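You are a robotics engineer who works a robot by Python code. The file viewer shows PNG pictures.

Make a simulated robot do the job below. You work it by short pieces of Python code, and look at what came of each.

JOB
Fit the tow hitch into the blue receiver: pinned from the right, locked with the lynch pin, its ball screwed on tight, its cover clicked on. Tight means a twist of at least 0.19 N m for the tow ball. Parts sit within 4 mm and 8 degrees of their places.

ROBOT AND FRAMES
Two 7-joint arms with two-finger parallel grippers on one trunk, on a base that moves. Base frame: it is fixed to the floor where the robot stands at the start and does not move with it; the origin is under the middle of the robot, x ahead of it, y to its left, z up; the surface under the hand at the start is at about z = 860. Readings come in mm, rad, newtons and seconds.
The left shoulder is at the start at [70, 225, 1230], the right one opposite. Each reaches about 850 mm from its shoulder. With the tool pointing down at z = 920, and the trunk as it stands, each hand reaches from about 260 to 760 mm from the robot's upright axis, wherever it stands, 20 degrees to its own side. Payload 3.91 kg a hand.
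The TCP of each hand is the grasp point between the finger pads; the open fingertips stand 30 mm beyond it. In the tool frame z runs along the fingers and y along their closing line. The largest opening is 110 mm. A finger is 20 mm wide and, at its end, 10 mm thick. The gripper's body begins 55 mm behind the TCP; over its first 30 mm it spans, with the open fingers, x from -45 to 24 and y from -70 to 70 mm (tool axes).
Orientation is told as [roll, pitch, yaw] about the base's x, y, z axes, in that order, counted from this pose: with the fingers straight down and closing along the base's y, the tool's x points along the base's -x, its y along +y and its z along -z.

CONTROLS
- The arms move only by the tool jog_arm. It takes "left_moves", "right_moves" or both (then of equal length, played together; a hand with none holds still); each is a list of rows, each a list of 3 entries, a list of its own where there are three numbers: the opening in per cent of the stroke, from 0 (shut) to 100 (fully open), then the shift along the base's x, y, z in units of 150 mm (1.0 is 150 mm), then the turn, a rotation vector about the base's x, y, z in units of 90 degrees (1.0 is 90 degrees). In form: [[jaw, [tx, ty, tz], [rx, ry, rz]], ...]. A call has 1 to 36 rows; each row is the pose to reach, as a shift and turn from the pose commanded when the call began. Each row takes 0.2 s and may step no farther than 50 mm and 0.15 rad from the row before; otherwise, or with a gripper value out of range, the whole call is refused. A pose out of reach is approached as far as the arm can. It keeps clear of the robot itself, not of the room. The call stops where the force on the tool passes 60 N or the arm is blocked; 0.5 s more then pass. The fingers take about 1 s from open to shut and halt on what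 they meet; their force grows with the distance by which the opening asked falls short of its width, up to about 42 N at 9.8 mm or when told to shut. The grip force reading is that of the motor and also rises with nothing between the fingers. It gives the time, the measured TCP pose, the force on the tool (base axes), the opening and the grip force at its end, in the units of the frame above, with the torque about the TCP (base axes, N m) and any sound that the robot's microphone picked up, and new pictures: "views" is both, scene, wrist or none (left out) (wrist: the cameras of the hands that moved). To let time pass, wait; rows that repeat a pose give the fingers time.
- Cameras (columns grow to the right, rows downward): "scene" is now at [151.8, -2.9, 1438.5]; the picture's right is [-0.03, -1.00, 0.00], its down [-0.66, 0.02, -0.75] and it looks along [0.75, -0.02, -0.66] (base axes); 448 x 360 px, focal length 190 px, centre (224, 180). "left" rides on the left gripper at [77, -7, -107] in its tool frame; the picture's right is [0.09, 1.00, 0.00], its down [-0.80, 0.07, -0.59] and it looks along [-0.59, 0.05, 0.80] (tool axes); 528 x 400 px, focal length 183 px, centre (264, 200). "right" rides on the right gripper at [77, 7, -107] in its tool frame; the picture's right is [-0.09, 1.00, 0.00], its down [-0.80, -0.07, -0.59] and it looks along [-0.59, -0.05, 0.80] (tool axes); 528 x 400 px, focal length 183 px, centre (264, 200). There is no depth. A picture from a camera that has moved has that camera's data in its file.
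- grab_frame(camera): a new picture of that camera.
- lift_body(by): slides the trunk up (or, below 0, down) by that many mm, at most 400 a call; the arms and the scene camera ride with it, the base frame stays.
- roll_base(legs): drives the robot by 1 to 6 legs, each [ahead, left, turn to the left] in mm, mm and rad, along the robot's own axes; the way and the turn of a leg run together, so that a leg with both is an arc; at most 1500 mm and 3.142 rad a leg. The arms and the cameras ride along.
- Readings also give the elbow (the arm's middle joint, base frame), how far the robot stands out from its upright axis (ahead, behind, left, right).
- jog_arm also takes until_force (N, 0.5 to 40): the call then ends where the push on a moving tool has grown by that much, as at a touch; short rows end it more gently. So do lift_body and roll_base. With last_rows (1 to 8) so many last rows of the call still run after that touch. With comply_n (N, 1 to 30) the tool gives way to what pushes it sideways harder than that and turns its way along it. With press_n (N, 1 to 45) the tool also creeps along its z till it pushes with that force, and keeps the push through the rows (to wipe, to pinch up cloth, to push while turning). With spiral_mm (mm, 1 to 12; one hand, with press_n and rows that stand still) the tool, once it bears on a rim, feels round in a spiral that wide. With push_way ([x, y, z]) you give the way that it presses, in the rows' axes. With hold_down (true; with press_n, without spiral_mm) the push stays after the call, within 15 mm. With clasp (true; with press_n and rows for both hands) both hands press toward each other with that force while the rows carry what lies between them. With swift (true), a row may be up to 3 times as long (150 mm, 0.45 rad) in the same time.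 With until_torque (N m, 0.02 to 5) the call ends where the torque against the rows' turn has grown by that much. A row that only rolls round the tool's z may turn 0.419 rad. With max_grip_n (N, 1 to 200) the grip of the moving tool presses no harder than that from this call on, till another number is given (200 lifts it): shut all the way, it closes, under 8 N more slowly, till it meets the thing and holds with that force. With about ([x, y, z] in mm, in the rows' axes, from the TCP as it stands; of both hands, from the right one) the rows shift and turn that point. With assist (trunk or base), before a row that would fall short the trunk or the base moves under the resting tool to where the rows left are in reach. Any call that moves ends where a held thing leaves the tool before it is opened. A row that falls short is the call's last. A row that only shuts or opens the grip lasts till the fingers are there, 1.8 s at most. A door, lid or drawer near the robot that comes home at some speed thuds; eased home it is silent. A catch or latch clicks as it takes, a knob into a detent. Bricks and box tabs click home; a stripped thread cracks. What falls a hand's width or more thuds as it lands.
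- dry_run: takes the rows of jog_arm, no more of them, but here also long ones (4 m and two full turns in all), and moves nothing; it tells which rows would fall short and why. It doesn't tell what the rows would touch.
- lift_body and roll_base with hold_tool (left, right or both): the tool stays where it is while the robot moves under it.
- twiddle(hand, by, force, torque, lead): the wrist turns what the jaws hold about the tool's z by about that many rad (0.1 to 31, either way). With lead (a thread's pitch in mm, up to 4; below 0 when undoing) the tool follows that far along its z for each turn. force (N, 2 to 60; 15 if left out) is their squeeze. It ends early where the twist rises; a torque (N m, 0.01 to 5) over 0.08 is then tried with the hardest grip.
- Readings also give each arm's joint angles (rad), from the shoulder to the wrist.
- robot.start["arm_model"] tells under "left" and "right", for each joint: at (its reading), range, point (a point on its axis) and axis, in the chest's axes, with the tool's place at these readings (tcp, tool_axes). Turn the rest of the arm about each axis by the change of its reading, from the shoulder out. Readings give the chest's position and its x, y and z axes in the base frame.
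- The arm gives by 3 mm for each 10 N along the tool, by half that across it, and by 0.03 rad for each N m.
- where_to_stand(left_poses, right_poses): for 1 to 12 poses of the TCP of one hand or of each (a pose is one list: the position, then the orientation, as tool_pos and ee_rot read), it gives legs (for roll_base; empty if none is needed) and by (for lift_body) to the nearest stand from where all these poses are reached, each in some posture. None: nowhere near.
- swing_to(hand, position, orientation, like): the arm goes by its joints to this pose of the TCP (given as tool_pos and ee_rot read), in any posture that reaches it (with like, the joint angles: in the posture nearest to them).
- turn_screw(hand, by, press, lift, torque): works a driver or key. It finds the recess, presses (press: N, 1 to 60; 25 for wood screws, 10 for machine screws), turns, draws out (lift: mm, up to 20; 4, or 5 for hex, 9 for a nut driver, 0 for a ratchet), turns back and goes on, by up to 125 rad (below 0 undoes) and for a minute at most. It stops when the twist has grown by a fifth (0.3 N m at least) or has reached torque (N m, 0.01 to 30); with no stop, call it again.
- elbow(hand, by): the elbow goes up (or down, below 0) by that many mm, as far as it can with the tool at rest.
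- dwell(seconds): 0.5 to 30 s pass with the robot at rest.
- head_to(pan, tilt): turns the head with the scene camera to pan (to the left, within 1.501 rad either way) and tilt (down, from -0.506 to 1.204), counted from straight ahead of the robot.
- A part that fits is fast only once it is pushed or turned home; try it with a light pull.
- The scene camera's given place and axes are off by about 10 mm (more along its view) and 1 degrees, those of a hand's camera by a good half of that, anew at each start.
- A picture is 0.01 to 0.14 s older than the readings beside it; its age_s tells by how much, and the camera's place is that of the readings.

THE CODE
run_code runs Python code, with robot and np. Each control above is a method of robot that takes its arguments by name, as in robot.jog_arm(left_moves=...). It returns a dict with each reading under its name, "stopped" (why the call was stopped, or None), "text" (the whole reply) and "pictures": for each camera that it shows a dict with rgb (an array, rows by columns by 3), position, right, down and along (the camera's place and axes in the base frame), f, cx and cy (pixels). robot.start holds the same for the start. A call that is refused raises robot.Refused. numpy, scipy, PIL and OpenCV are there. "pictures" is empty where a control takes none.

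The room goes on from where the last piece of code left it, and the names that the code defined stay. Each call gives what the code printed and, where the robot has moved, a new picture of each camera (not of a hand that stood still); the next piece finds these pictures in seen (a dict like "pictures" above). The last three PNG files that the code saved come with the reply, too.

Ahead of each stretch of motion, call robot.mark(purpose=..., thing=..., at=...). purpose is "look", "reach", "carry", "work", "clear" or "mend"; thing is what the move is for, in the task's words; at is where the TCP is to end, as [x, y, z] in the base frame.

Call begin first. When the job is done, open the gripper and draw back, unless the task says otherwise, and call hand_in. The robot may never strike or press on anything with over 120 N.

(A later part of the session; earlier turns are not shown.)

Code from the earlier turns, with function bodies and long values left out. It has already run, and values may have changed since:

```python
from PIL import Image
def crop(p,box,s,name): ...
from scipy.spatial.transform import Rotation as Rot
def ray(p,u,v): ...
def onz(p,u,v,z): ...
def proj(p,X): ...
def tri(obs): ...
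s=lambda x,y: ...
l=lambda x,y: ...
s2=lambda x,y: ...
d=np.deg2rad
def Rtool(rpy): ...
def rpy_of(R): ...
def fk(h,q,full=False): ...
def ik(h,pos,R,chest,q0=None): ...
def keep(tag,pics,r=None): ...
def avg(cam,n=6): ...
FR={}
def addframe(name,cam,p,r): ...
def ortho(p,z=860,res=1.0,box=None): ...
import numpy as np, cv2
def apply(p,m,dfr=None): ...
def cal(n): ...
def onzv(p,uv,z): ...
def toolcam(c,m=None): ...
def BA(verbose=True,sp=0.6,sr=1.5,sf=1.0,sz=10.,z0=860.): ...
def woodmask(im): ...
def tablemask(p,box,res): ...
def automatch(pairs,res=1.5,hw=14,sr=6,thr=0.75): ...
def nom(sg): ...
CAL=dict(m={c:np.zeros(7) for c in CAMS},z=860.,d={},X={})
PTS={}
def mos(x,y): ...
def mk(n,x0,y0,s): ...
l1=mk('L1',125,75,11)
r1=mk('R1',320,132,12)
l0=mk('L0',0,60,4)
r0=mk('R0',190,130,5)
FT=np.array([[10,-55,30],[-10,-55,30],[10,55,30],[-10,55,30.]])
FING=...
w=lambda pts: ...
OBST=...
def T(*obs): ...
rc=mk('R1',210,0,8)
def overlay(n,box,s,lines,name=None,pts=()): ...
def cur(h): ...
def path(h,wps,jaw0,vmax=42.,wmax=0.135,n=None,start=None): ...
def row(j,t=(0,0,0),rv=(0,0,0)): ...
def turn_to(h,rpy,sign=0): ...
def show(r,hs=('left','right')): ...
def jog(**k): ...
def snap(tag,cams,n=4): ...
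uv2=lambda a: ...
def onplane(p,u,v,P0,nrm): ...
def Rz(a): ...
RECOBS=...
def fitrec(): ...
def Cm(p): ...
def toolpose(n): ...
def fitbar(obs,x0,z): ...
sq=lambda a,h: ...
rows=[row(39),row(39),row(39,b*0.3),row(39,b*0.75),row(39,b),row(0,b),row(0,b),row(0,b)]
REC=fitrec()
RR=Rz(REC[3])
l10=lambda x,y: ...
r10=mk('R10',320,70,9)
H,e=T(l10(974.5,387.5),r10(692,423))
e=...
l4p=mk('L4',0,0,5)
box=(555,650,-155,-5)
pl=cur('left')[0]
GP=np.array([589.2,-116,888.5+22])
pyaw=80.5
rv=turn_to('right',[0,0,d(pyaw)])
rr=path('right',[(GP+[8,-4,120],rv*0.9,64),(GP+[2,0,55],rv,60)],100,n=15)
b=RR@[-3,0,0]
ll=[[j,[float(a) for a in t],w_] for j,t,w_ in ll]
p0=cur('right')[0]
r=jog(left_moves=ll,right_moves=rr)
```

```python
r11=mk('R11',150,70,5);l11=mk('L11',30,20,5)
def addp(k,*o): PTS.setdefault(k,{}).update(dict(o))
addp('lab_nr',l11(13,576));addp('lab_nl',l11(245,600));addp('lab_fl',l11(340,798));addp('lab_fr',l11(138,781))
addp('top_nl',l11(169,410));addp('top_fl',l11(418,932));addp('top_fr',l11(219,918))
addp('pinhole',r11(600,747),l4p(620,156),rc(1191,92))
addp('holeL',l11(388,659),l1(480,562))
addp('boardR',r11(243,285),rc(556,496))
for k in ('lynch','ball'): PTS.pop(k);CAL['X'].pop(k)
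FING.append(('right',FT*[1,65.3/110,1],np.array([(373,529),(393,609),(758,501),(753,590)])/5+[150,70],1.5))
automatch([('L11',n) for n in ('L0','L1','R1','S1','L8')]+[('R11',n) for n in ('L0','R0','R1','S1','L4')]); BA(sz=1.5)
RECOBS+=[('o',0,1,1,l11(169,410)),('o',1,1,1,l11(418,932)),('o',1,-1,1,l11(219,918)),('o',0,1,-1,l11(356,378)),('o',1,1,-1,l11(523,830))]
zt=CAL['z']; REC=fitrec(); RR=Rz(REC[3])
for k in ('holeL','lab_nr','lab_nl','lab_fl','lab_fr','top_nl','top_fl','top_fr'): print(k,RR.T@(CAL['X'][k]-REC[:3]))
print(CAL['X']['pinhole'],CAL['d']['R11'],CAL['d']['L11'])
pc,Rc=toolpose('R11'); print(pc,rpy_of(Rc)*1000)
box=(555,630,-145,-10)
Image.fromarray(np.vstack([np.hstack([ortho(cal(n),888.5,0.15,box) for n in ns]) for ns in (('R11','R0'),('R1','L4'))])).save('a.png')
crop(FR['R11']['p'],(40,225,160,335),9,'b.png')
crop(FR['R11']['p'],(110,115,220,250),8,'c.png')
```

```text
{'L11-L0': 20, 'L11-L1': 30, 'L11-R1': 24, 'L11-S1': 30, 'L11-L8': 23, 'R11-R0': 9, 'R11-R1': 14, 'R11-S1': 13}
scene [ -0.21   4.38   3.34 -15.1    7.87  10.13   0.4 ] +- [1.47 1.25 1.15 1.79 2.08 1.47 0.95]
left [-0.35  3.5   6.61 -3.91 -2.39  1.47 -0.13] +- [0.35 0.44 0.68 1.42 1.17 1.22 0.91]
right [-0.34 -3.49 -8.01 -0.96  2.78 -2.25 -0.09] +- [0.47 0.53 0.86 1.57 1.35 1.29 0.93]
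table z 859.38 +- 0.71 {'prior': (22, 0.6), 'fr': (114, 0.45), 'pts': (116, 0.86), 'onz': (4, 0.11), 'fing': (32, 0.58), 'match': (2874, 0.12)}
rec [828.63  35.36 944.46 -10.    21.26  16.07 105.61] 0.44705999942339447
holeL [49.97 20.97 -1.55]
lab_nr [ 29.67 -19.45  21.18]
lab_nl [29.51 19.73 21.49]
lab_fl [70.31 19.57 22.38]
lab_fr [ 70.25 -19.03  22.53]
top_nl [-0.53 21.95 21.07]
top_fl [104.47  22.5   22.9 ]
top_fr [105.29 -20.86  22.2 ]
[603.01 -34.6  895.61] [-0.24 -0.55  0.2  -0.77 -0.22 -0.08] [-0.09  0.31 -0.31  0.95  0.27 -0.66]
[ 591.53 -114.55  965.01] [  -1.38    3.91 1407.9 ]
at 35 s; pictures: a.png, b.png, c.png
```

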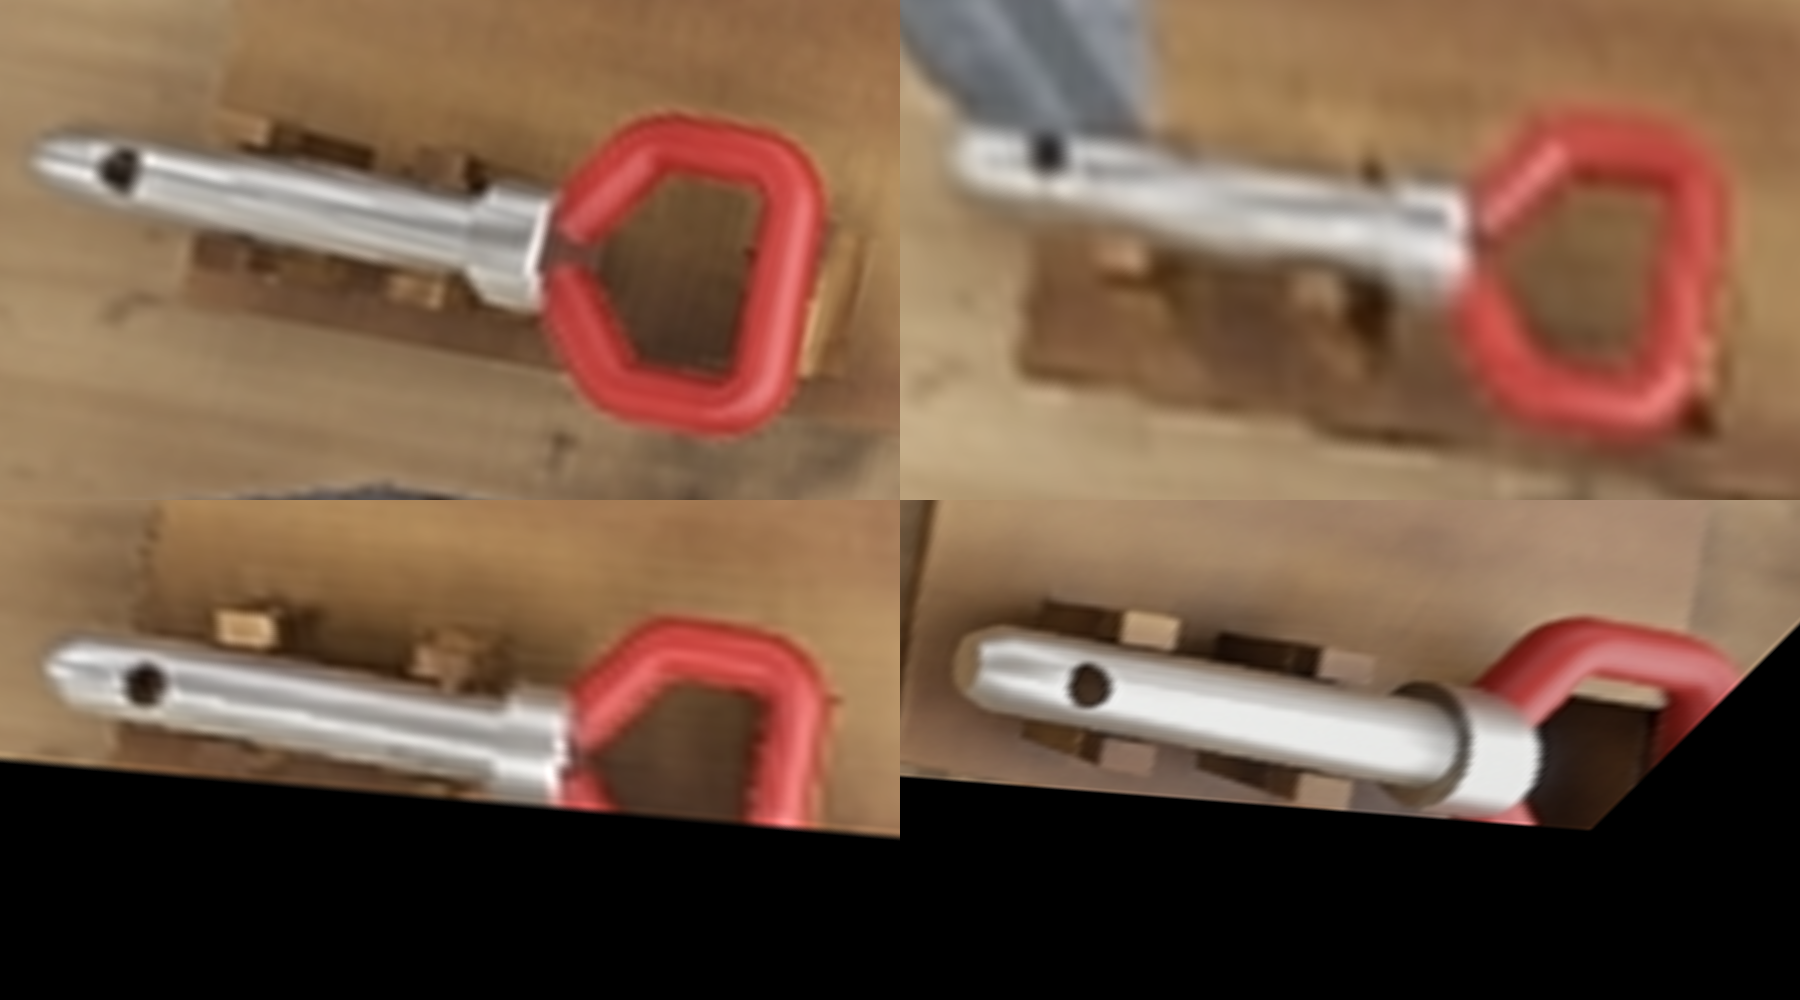

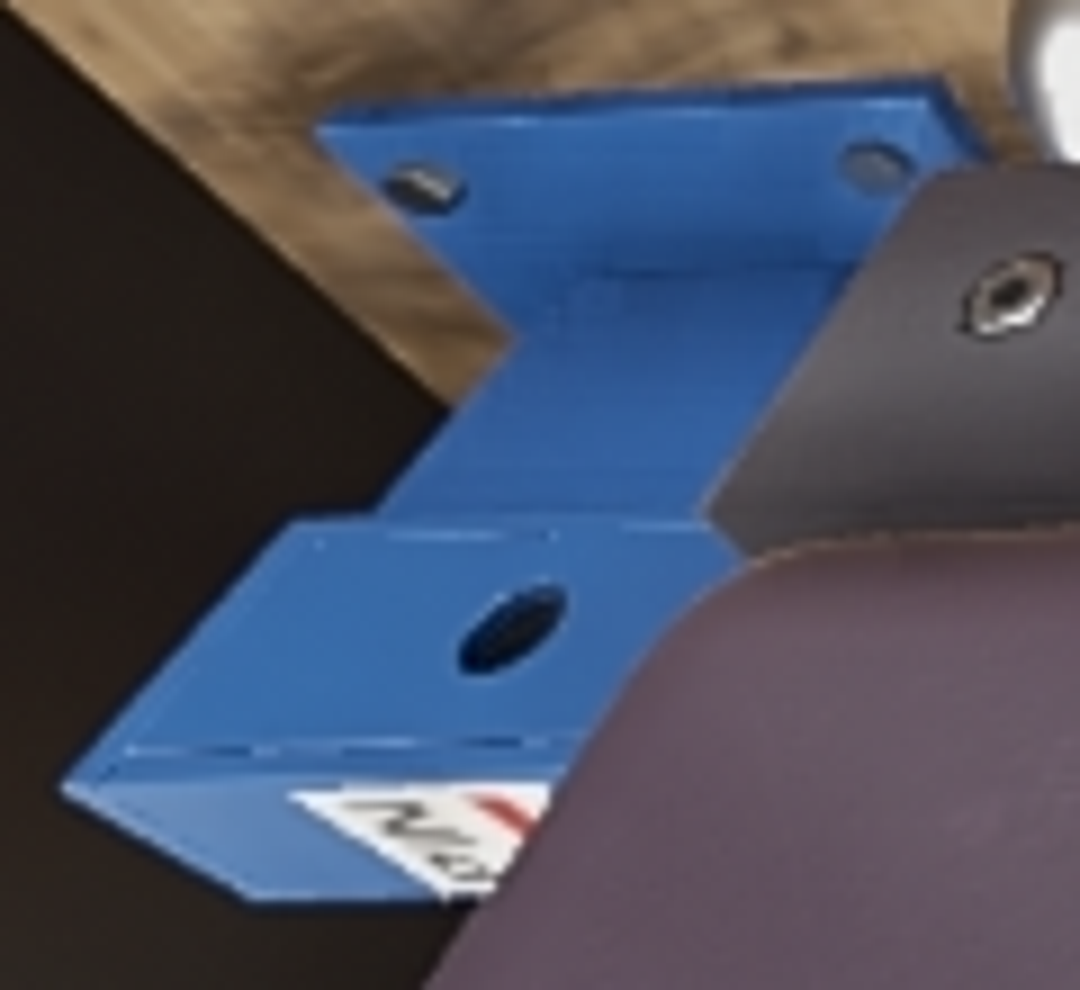

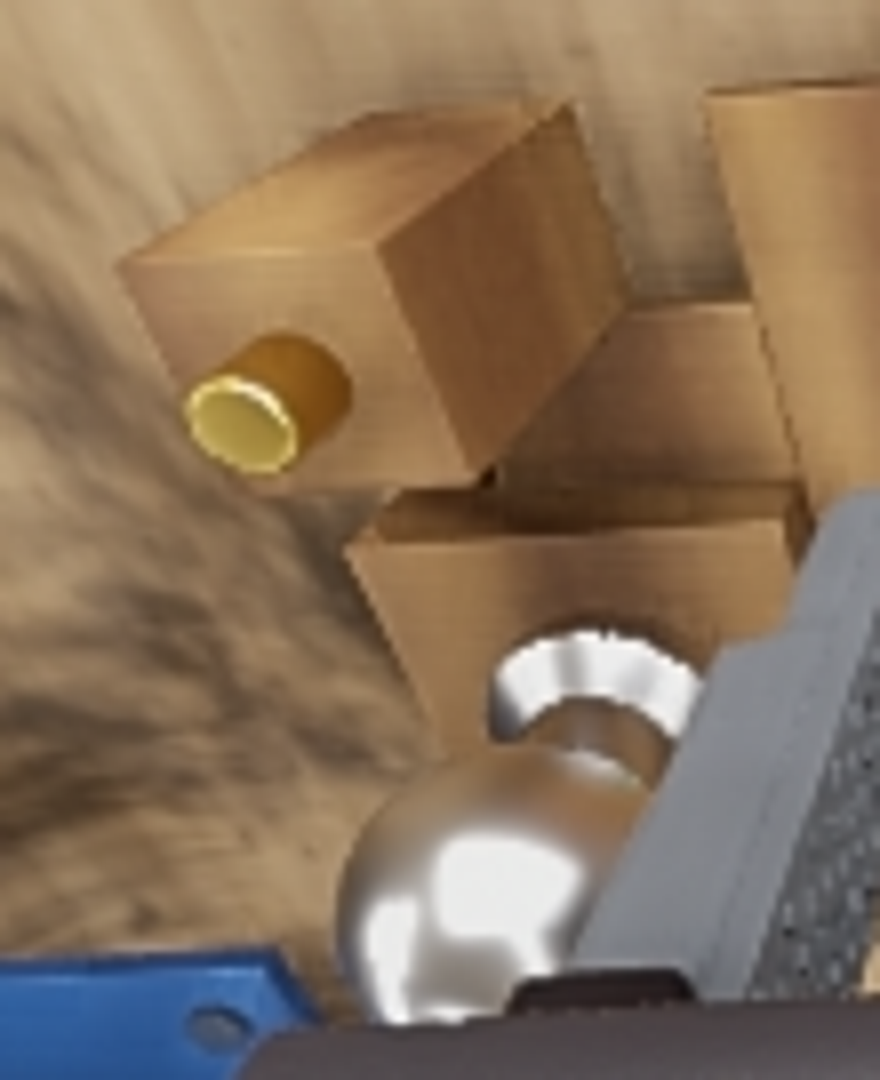

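```python
r11b=mk('R11',40,225,9);r11c=mk('R11',110,115,8)
addp('holeR',r11b(513,630),r1(478,517),mk('R7',330,100,11)(329,826))
addp('top_fr',r11b(60,790));addp('top_fl',r11b(248,903));addp('lab_fr',r11b(284,793))
addp('lynchtop',r11c(242,423),l4p(113,899),rc(616,697))
addp('lb1',r11c(378,243),l4p(50,783),rc(556,607));addp('lb2',r11c(478,485),l4p(228,799),rc(688,620))
BA(sz=1.5)
RECOBS+=[('o',1,-1,1,r11b(60,790)),('o',1,1,1,r11b(248,903)),('o',1,-1,-1,r11b(295,518))]
zt=CAL['z']; REC=fitrec(); RR=Rz(REC[3])
for k in ('holeL','holeR','lab_nr','lab_fr'): print(k,CAL['X'][k],RR.T@(CAL['X'][k]-REC[:3]))
print(CAL['X']['pinhole'],CAL['X']['lynchtop'],CAL['X']['lb1'],CAL['X']['lb2'])
pc,Rc=toolpose('R11'); print(pc,rpy_of(Rc)*1000)
zax=CAL['X']['pinhole'][2]-6.1
A=onz(cal('R11'),*r11(473,452)[1],zax);Bq=onz(cal('R11'),*r11(691,440)[1],zax); print(A,Bq,(A+Bq)/2,np.linalg.norm(A-Bq))
dv=CAL['X']['pinhole']-(A+Bq)/2; pyaw=np.rad2deg(np.arctan2(dv[1],dv[0])); print(pyaw,np.linalg.norm(dv[:2]))
GP=CAL['X']['pinhole']-uv2(pyaw)*81; GP[2]=zax+16; print(GP)
rv=Rot.from_matrix(Rtool([0,0,d(pyaw)])@Rc.T).as_rotvec(); D=GP-pc
rows=[row(60,D*[0.5,0.5,0.15],rv*0.5),row(60,D*[1,1,0.45],rv),row(58,D*[1,1,0.78],rv),row(56,D*[1,1,0.95],rv),row(54,D,rv),row(0,D,rv),row(0,D,rv),row(0,D,rv)]
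r=jog(right_moves=rows); snap('12',['right'])
if r['stopped'] is None and 40<r['right_finger_gap']<50:
    robot.mark(purpose='carry',thing='pin',at=(REC[:3]+RR@[50,-128,15]).tolist())
    r=jog(right_moves=[row(0,[0,0,z]) for z in (3,9,17,23,25)]); snap('13',['right'])
    Image.fromarray(np.hstack([FR[n]['p']['rgb'][130:245,200:330] for n in ('R12','R13')])).resize((1820,805),Image.BICUBIC).save('a.png')
```

```text
scene [ -0.17   4.41   3.38 -15.03   7.78  10.07   0.43] +- [1.46 1.25 1.14 1.78 2.07 1.46 0.95]
left [-0.36  3.53  6.63 -3.8  -2.27  1.38 -0.08] +- [0.35 0.44 0.67 1.37 1.15 1.19 0.91]
right [-0.22 -3.58 -8.07 -1.35  2.61 -2.44 -0.1 ] +- [0.46 0.51 0.81 1.44 1.33 1.26 0.92]
table z 859.4 +- 0.7 {'prior': (22, 0.6), 'fr': (114, 0.46), 'pts': (146, 0.78), 'onz': (4, 0.11), 'fing': (32, 0.58), 'match': (2874, 0.13)}
rec [828.68  35.39 944.4  -10.    21.29  16.07 105.59] 0.44263461190278053
holeL [881.61  47.21 942.57] [50.07 20.83 -1.83]
holeR [873.62   5.65 943.6 ] [ 49.43 -21.49  -0.8 ]
lab_nr [854.54  11.13 965.53] [ 29.68 -19.4   21.13]
lab_fr [894.52   4.38 966.55] [ 70.22 -19.11  22.15]
[603.02 -34.61 895.68] [ 692.72 -153.1   931.26] [ 675.97 -164.43  917.85] [ 681.02 -135.08  918.52]
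[ 591.46 -114.57  965.04] [  -1.64    3.62 1407.94]
[ 611.74 -120.4   889.58] [ 565.04 -111.43  889.58] [ 588.39 -115.92  889.58] 47.54850722652742
79.79594501469036 82.6099991315365
[ 588.67 -114.33  905.58]
time: 37.9
right_tool_pos: [587.0, -115.0, 905.8]
right_ee_rot: [0.002, 0.001, 1.392]
right_contact_force: [-0.2, -0.8, -0.1]
right_mean force: [0.17, -0.01, -0.02]
right_wrist_torque: [0.0, 0.0, -0.03]
right_finger_gap: 45.5
right_grasp_force: 41.8
right_joint angles: [1.979, 0.501, -2.224, 2.304, -1.007, -0.017, 1.859]
right joints allow a turn about the tool's z of: [1.222, -4.887]
chest position: [274.1, -0.8, 1228.7]
stopped: None
time: 39.3
right_tool_pos: [587.0, -113.8, 930.8]
right_ee_rot: [0.0, 0.001, 1.392]
right_contact_force: [0.0, 0.0, -1.1]
right_wrist_torque: [-0.03, -0.04, -0.01]
right_finger_gap: 45.5
right_grasp_force: 42.4
right_joint angles: [2.037, 0.529, -2.176, 2.34, -1.045, 0.051, 1.88]
right joints allow a turn about the tool's z of: [1.222, -4.887]
chest position: [274.1, -0.8, 1228.7]
stopped: None
at 39 s; pictures: scene, right, a.png
```

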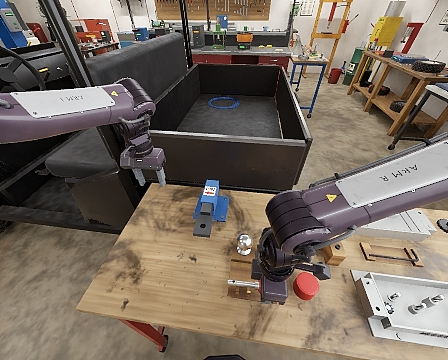

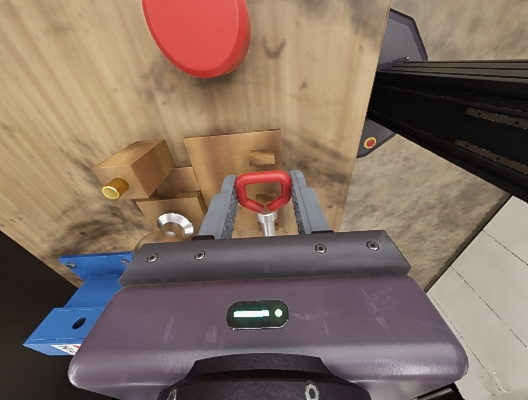

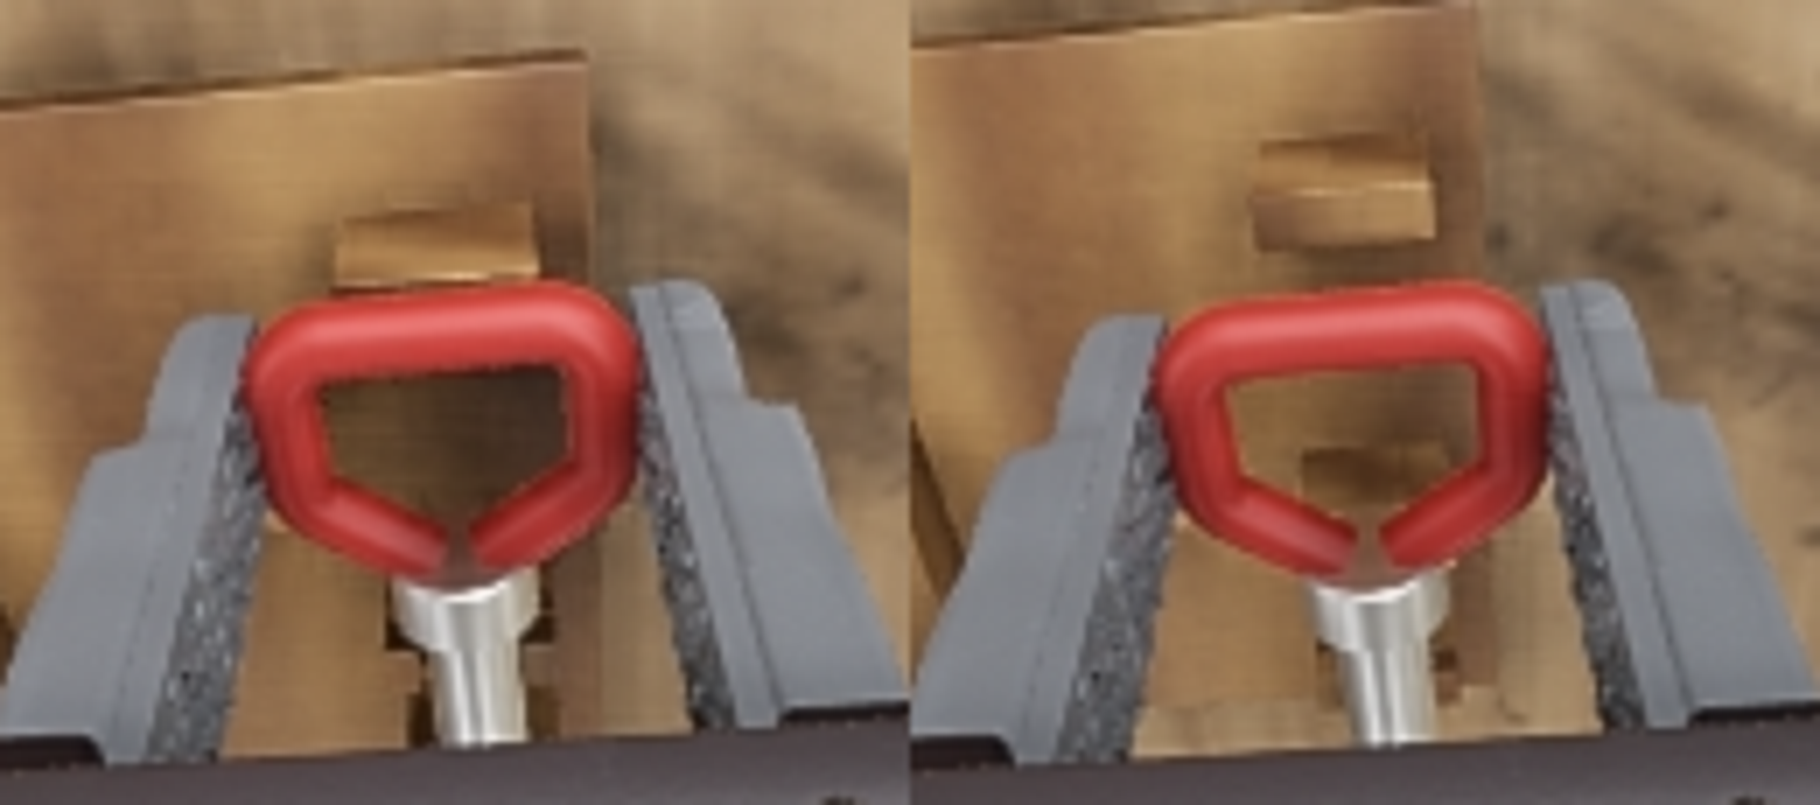

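```python
R12=FR['R12']
automatch([(a,n) for a in ('R12','R13') for n in ('R0','R1','S1','R11')]); BA(sz=1.5,verbose=False)
zt=CAL['z']; REC=fitrec(); RR=Rz(REC[3])
pc,Rc=toolpose('R12'); print(pc,rpy_of(Rc)*1000,'cross hole in tool',Rc.T@(CAL['X']['pinhole']-pc))
zax=CAL['X']['pinhole'][2]-6.1
pinT=np.array([-98,0,pc[2]-zax]);print(pinT)
r13=lambda x,y:mk('R13',200,130,7)(x-910,y)
tc=toolcam('right')
for a,b in (((1156,400),(1551,385)),((1308,605),(1450,595)),((1342,660),(1433,655)),((1349,738),(1435,735))):
    A=onz(tc,*r13(*a)[1],pinT[2]);Bq=onz(tc,*r13(*b)[1],pinT[2]); print((A+Bq)/2,np.linalg.norm(A-Bq))
pc,Rc=toolpose('R13')
Rgoal=Rtool([0,0,d(REC[3]+90)])
HR=REC[:3]+RR@[49.7,-21.3,-1.1]
PRE=HR-RR[:,1]*8-Rgoal@pinT; print(PRE)
rv=Rot.from_matrix(Rgoal@Rc.T).as_rotvec()
rows=path('right',[([612,-117,982],rv*0.2,0),([706,-118,1003],rv*0.5,0),([800,-110,985],rv*0.8,0),(PRE,rv,0)],0,start=pc,vmax=32)
r=jog(right_moves=rows); snap('14',['right','left','scene'])
Image.fromarray(np.hstack([FR[n]['p']['rgb'][130:245,200:330] for n in ('R12','R14')])).resize((1820,805),Image.BICUBIC).save('a.png')
crop(FR['L14']['p'],(0,80,160,215),7,'b.png')
crop(FR['S14']['p'],(185,160,275,245),11,'c.png')
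```

```text
{'R12-R1': 3, 'R13-R0': 3, 'R13-R1': 5, 'R13-S1': 5, 'R13-R11': 6}
rec [828.71  35.37 944.3  -10.    21.29  16.08 105.63] 0.4422757379114216
[ 588.81 -113.91  904.53] [   0.1    -0.33 1391.84] cross hole in tool [-80.5    0.13   9.01]
[-98.     0.    15.08]
[ 5.3   0.09 15.08] 45.9785788749998
[-26.94   0.66  15.08] 18.689527357787433
[-37.41   1.04  15.08] 12.397495730896924
[-53.02   0.55  15.08] 12.323539337797111
[855.54 -98.63 958.29]
time: 42.2
right_tool_pos: [854.3, -97.9, 958.1]
right_ee_rot: [-0.004, -0.005, 1.392]
right_contact_force: [-0.1, 0.7, -1.1]
right_wrist_torque: [-0.02, 0.02, 0.0]
right_finger_gap: 45.5
right_grasp_force: 41.6
right_joint angles: [1.911, 0.188, -2.224, 1.243, -1.101, 0.496, 1.239]
right joints allow a turn about the tool's z of: [1.92, -4.363]
chest position: [275.4, 1.1, 1230.0]
stopped: None
at 42 s; pictures: scene, right, a.png, b.png, c.png
```

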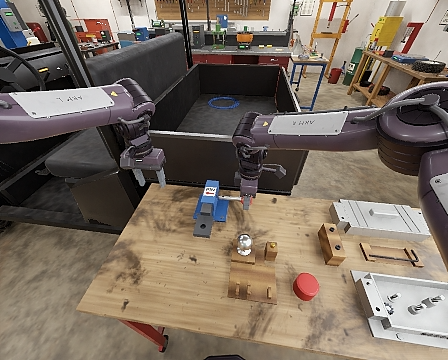

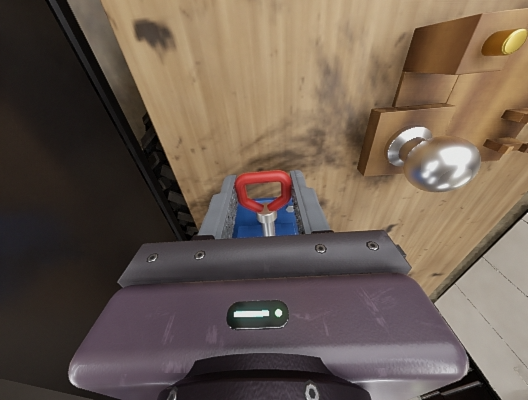

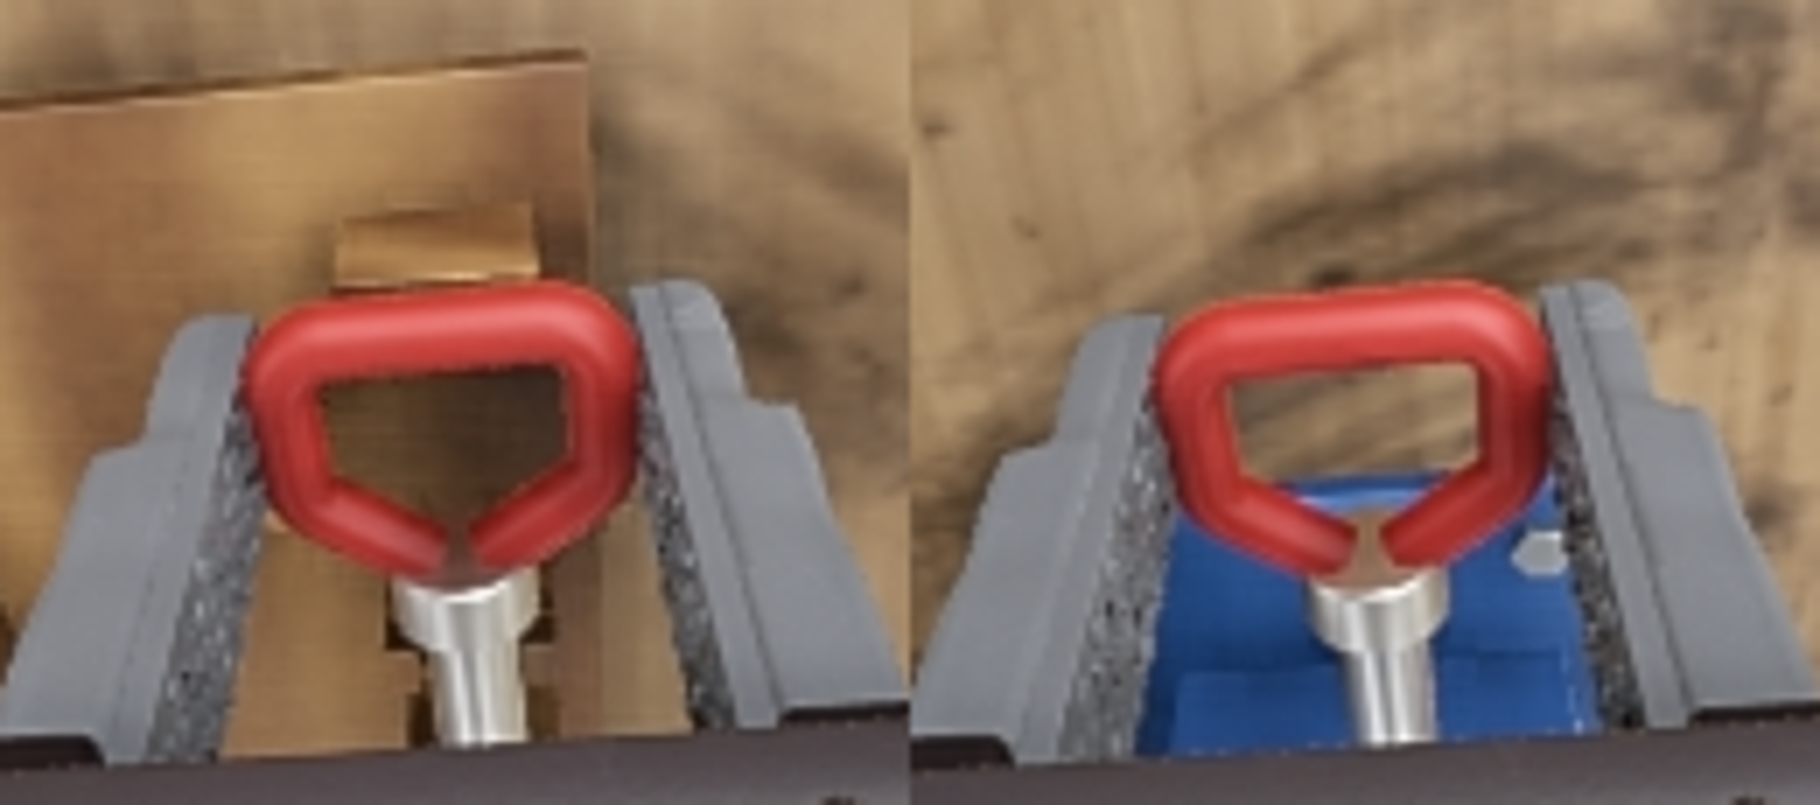

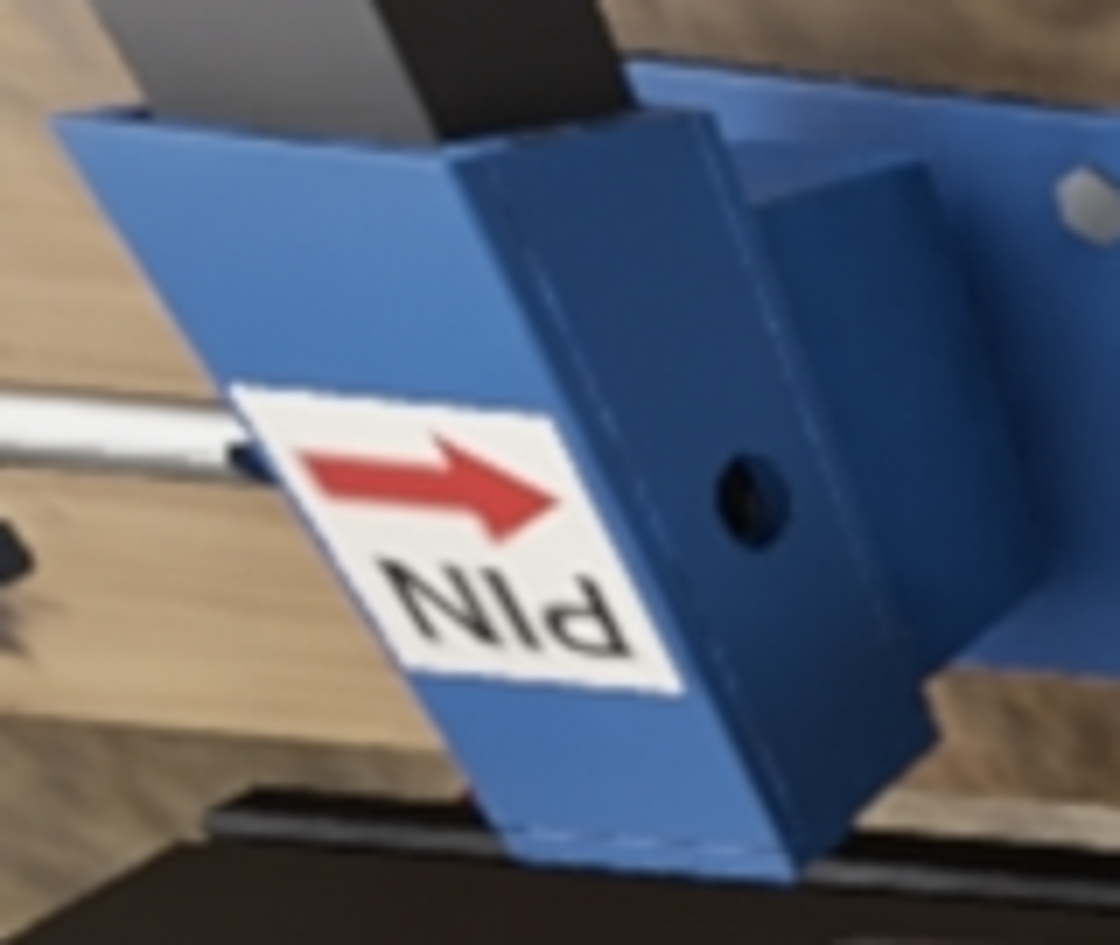

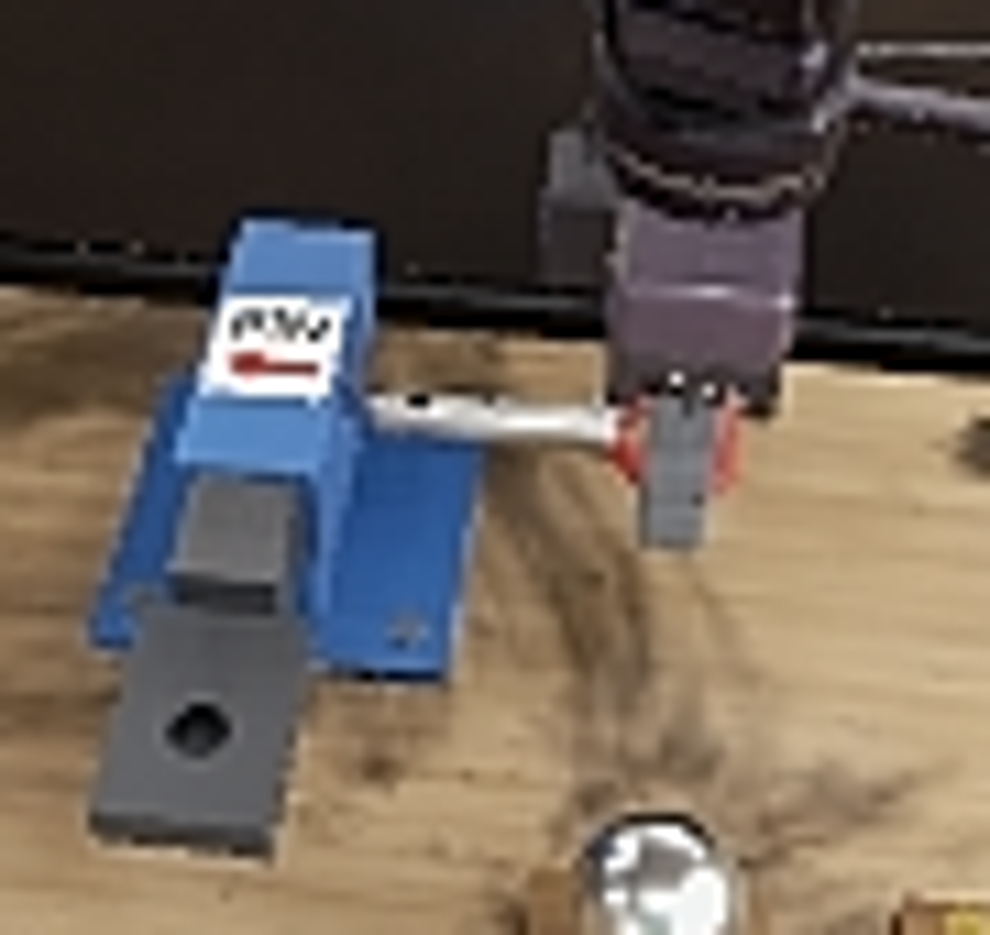

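```python
automatch([('R14',n) for n in ('L1','R1','S1','L8')]+[('L14','L11'),('S14','S1')]); BA(sz=1.5,verbose=True)
zt=CAL['z']; REC=fitrec(); RR=Rz(REC[3])
inrec=lambda X:RR.T@(np.array(X)-REC[:3])
pinT=np.array([-98,0.5,15.1])
pc,Rc=toolpose('R14'); print(pc,rpy_of(Rc)*1000,CAL['d']['R14'])
print('tip',inrec(pc+Rc@pinT),'grip',inrec(pc+Rc@(pinT*[0,0,1])),'holes',inrec(CAL['X']['holeR']),inrec(CAL['X']['holeL']))
def sil(n,A,B,rad):
    o=cal(n)['position'] if isinstance(n,str) else n['position'];nn=np.cross(A-o,B-A);nn/=np.linalg.norm(nn);return [[A+s*rad*nn,B+s*rad*nn] for s in (1,-1)]
A,Bq=pc+Rc@pinT,pc+Rc@[-28,0.3,15.1]
pts=[pc+Rc@[-80.5,0.4,9],CAL['X']['holeR'],CAL['X']['holeL'],A]
overlay('L14',(0,100,130,190),9,sil('L14',A,Bq,6.2),'a.png',pts)
overlay('S14',(195,180,260,215),18,sil('S14',A,Bq,6.2),'b.png',pts);
```

```text
{'R14-L1': 8, 'R14-R1': 10, 'R14-S1': 6, 'R14-L8': 6, 'L14-L11': 31, 'S14-S1': 59}
scene [ -0.31   4.6    3.34 -14.9    8.1   10.03   0.42] +- [1.39 1.22 1.08 1.71 1.95 1.32 0.95]
left [-0.31  3.46  6.82 -3.98 -2.36  1.42 -0.07] +- [0.34 0.43 0.64 1.34 1.09 1.08 0.9 ]
right [-0.09 -3.52 -8.32 -1.56  2.17 -2.37 -0.01] +- [0.42 0.49 0.72 1.37 1.14 1.13 0.91]
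table z 859.15 +- 0.65 {'prior': (22, 0.61), 'fr': (144, 0.44), 'pts': (146, 0.78), 'onz': (4, 0.11), 'fing': (32, 0.58), 'match': (3158, 0.13)}
rec [828.81  35.34 944.25 -10.03  21.29  16.07 105.69] 0.44277082664789047
[856.06 -98.29 957.42] [  -2.3    -5.65 1396.21] [-0.35  0.14  0.36  0.69  0.87  0.07]
tip [ 49.59 -28.77  -1.37] grip [  50.13 -126.77   -1.93] holes [ 49.48 -21.47  -0.75] [50.06 20.92 -1.69]
at 42 s; pictures: a.png, b.png
```

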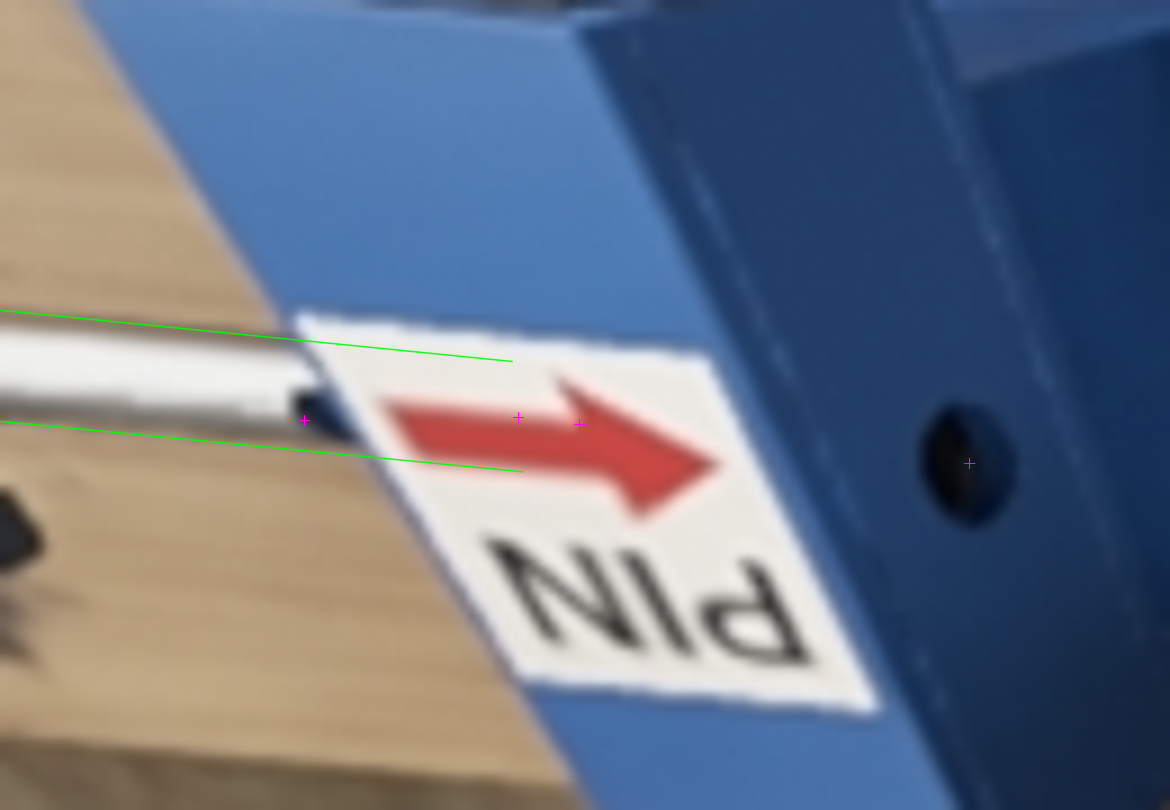

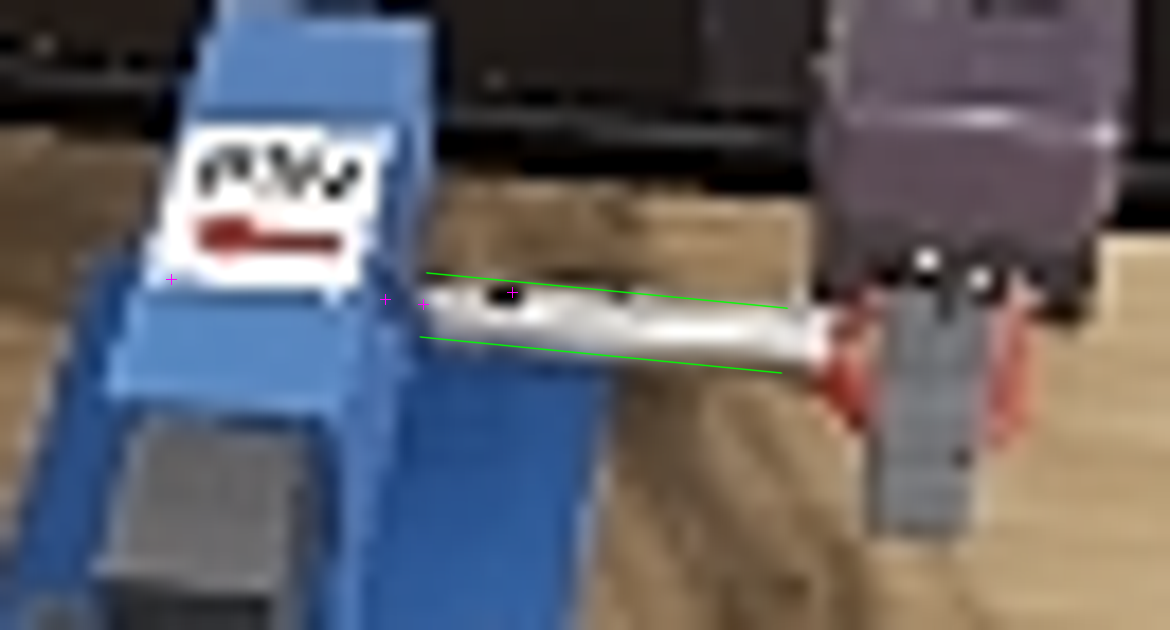

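```python
robot.mark(purpose='work',thing='pin',at=(pc+RR@[0,77.5,0.6]).tolist())
ys=[2,5,8,11,15,20]+list(range(25,71,5))+[73,75.5,77.5,79,80.5,81.5,81.5,81.5]
r=jog(right_moves=[row(0,RR@[0,y,0.6]) for y in ys],until_force=14)
print(inrec(cur('right')[0]),RR.T@r['right_contact_force'])
snap('15',['right','left','scene'])
crop(FR['R15']['p'],(180,110,350,250),6,'a.png')
crop(FR['L15']['p'],(20,80,180,215),7,'b.png')
crop(FR['S15']['p'],(175,160,265,245),11,'c.png')
```

```text
time: 47.1
right_tool_pos: [869.7, -21.9, 959.8]
right_ee_rot: [-0.002, -0.001, 1.388]
right_contact_force: [-3.0, -6.7, 0.4]
right_mean force: [-2.81, -6.8, 0.28]
right_wrist_torque: [-0.11, 0.0, 0.01]
right_finger_gap: 45.4
right_grasp_force: 41.4
right_joint angles: [1.843, -0.065, -2.217, 0.963, -1.15, 0.588, 1.248]
right joints allow a turn about the tool's z of: [1.92, -4.538]
chest position: [276.0, -0.0, 1229.1]
stopped: None
[ 50.23 -49.25  15.55] [-1.79 -7.12  0.4 ]
at 47 s; pictures: scene, right, a.png, b.png, c.png
```

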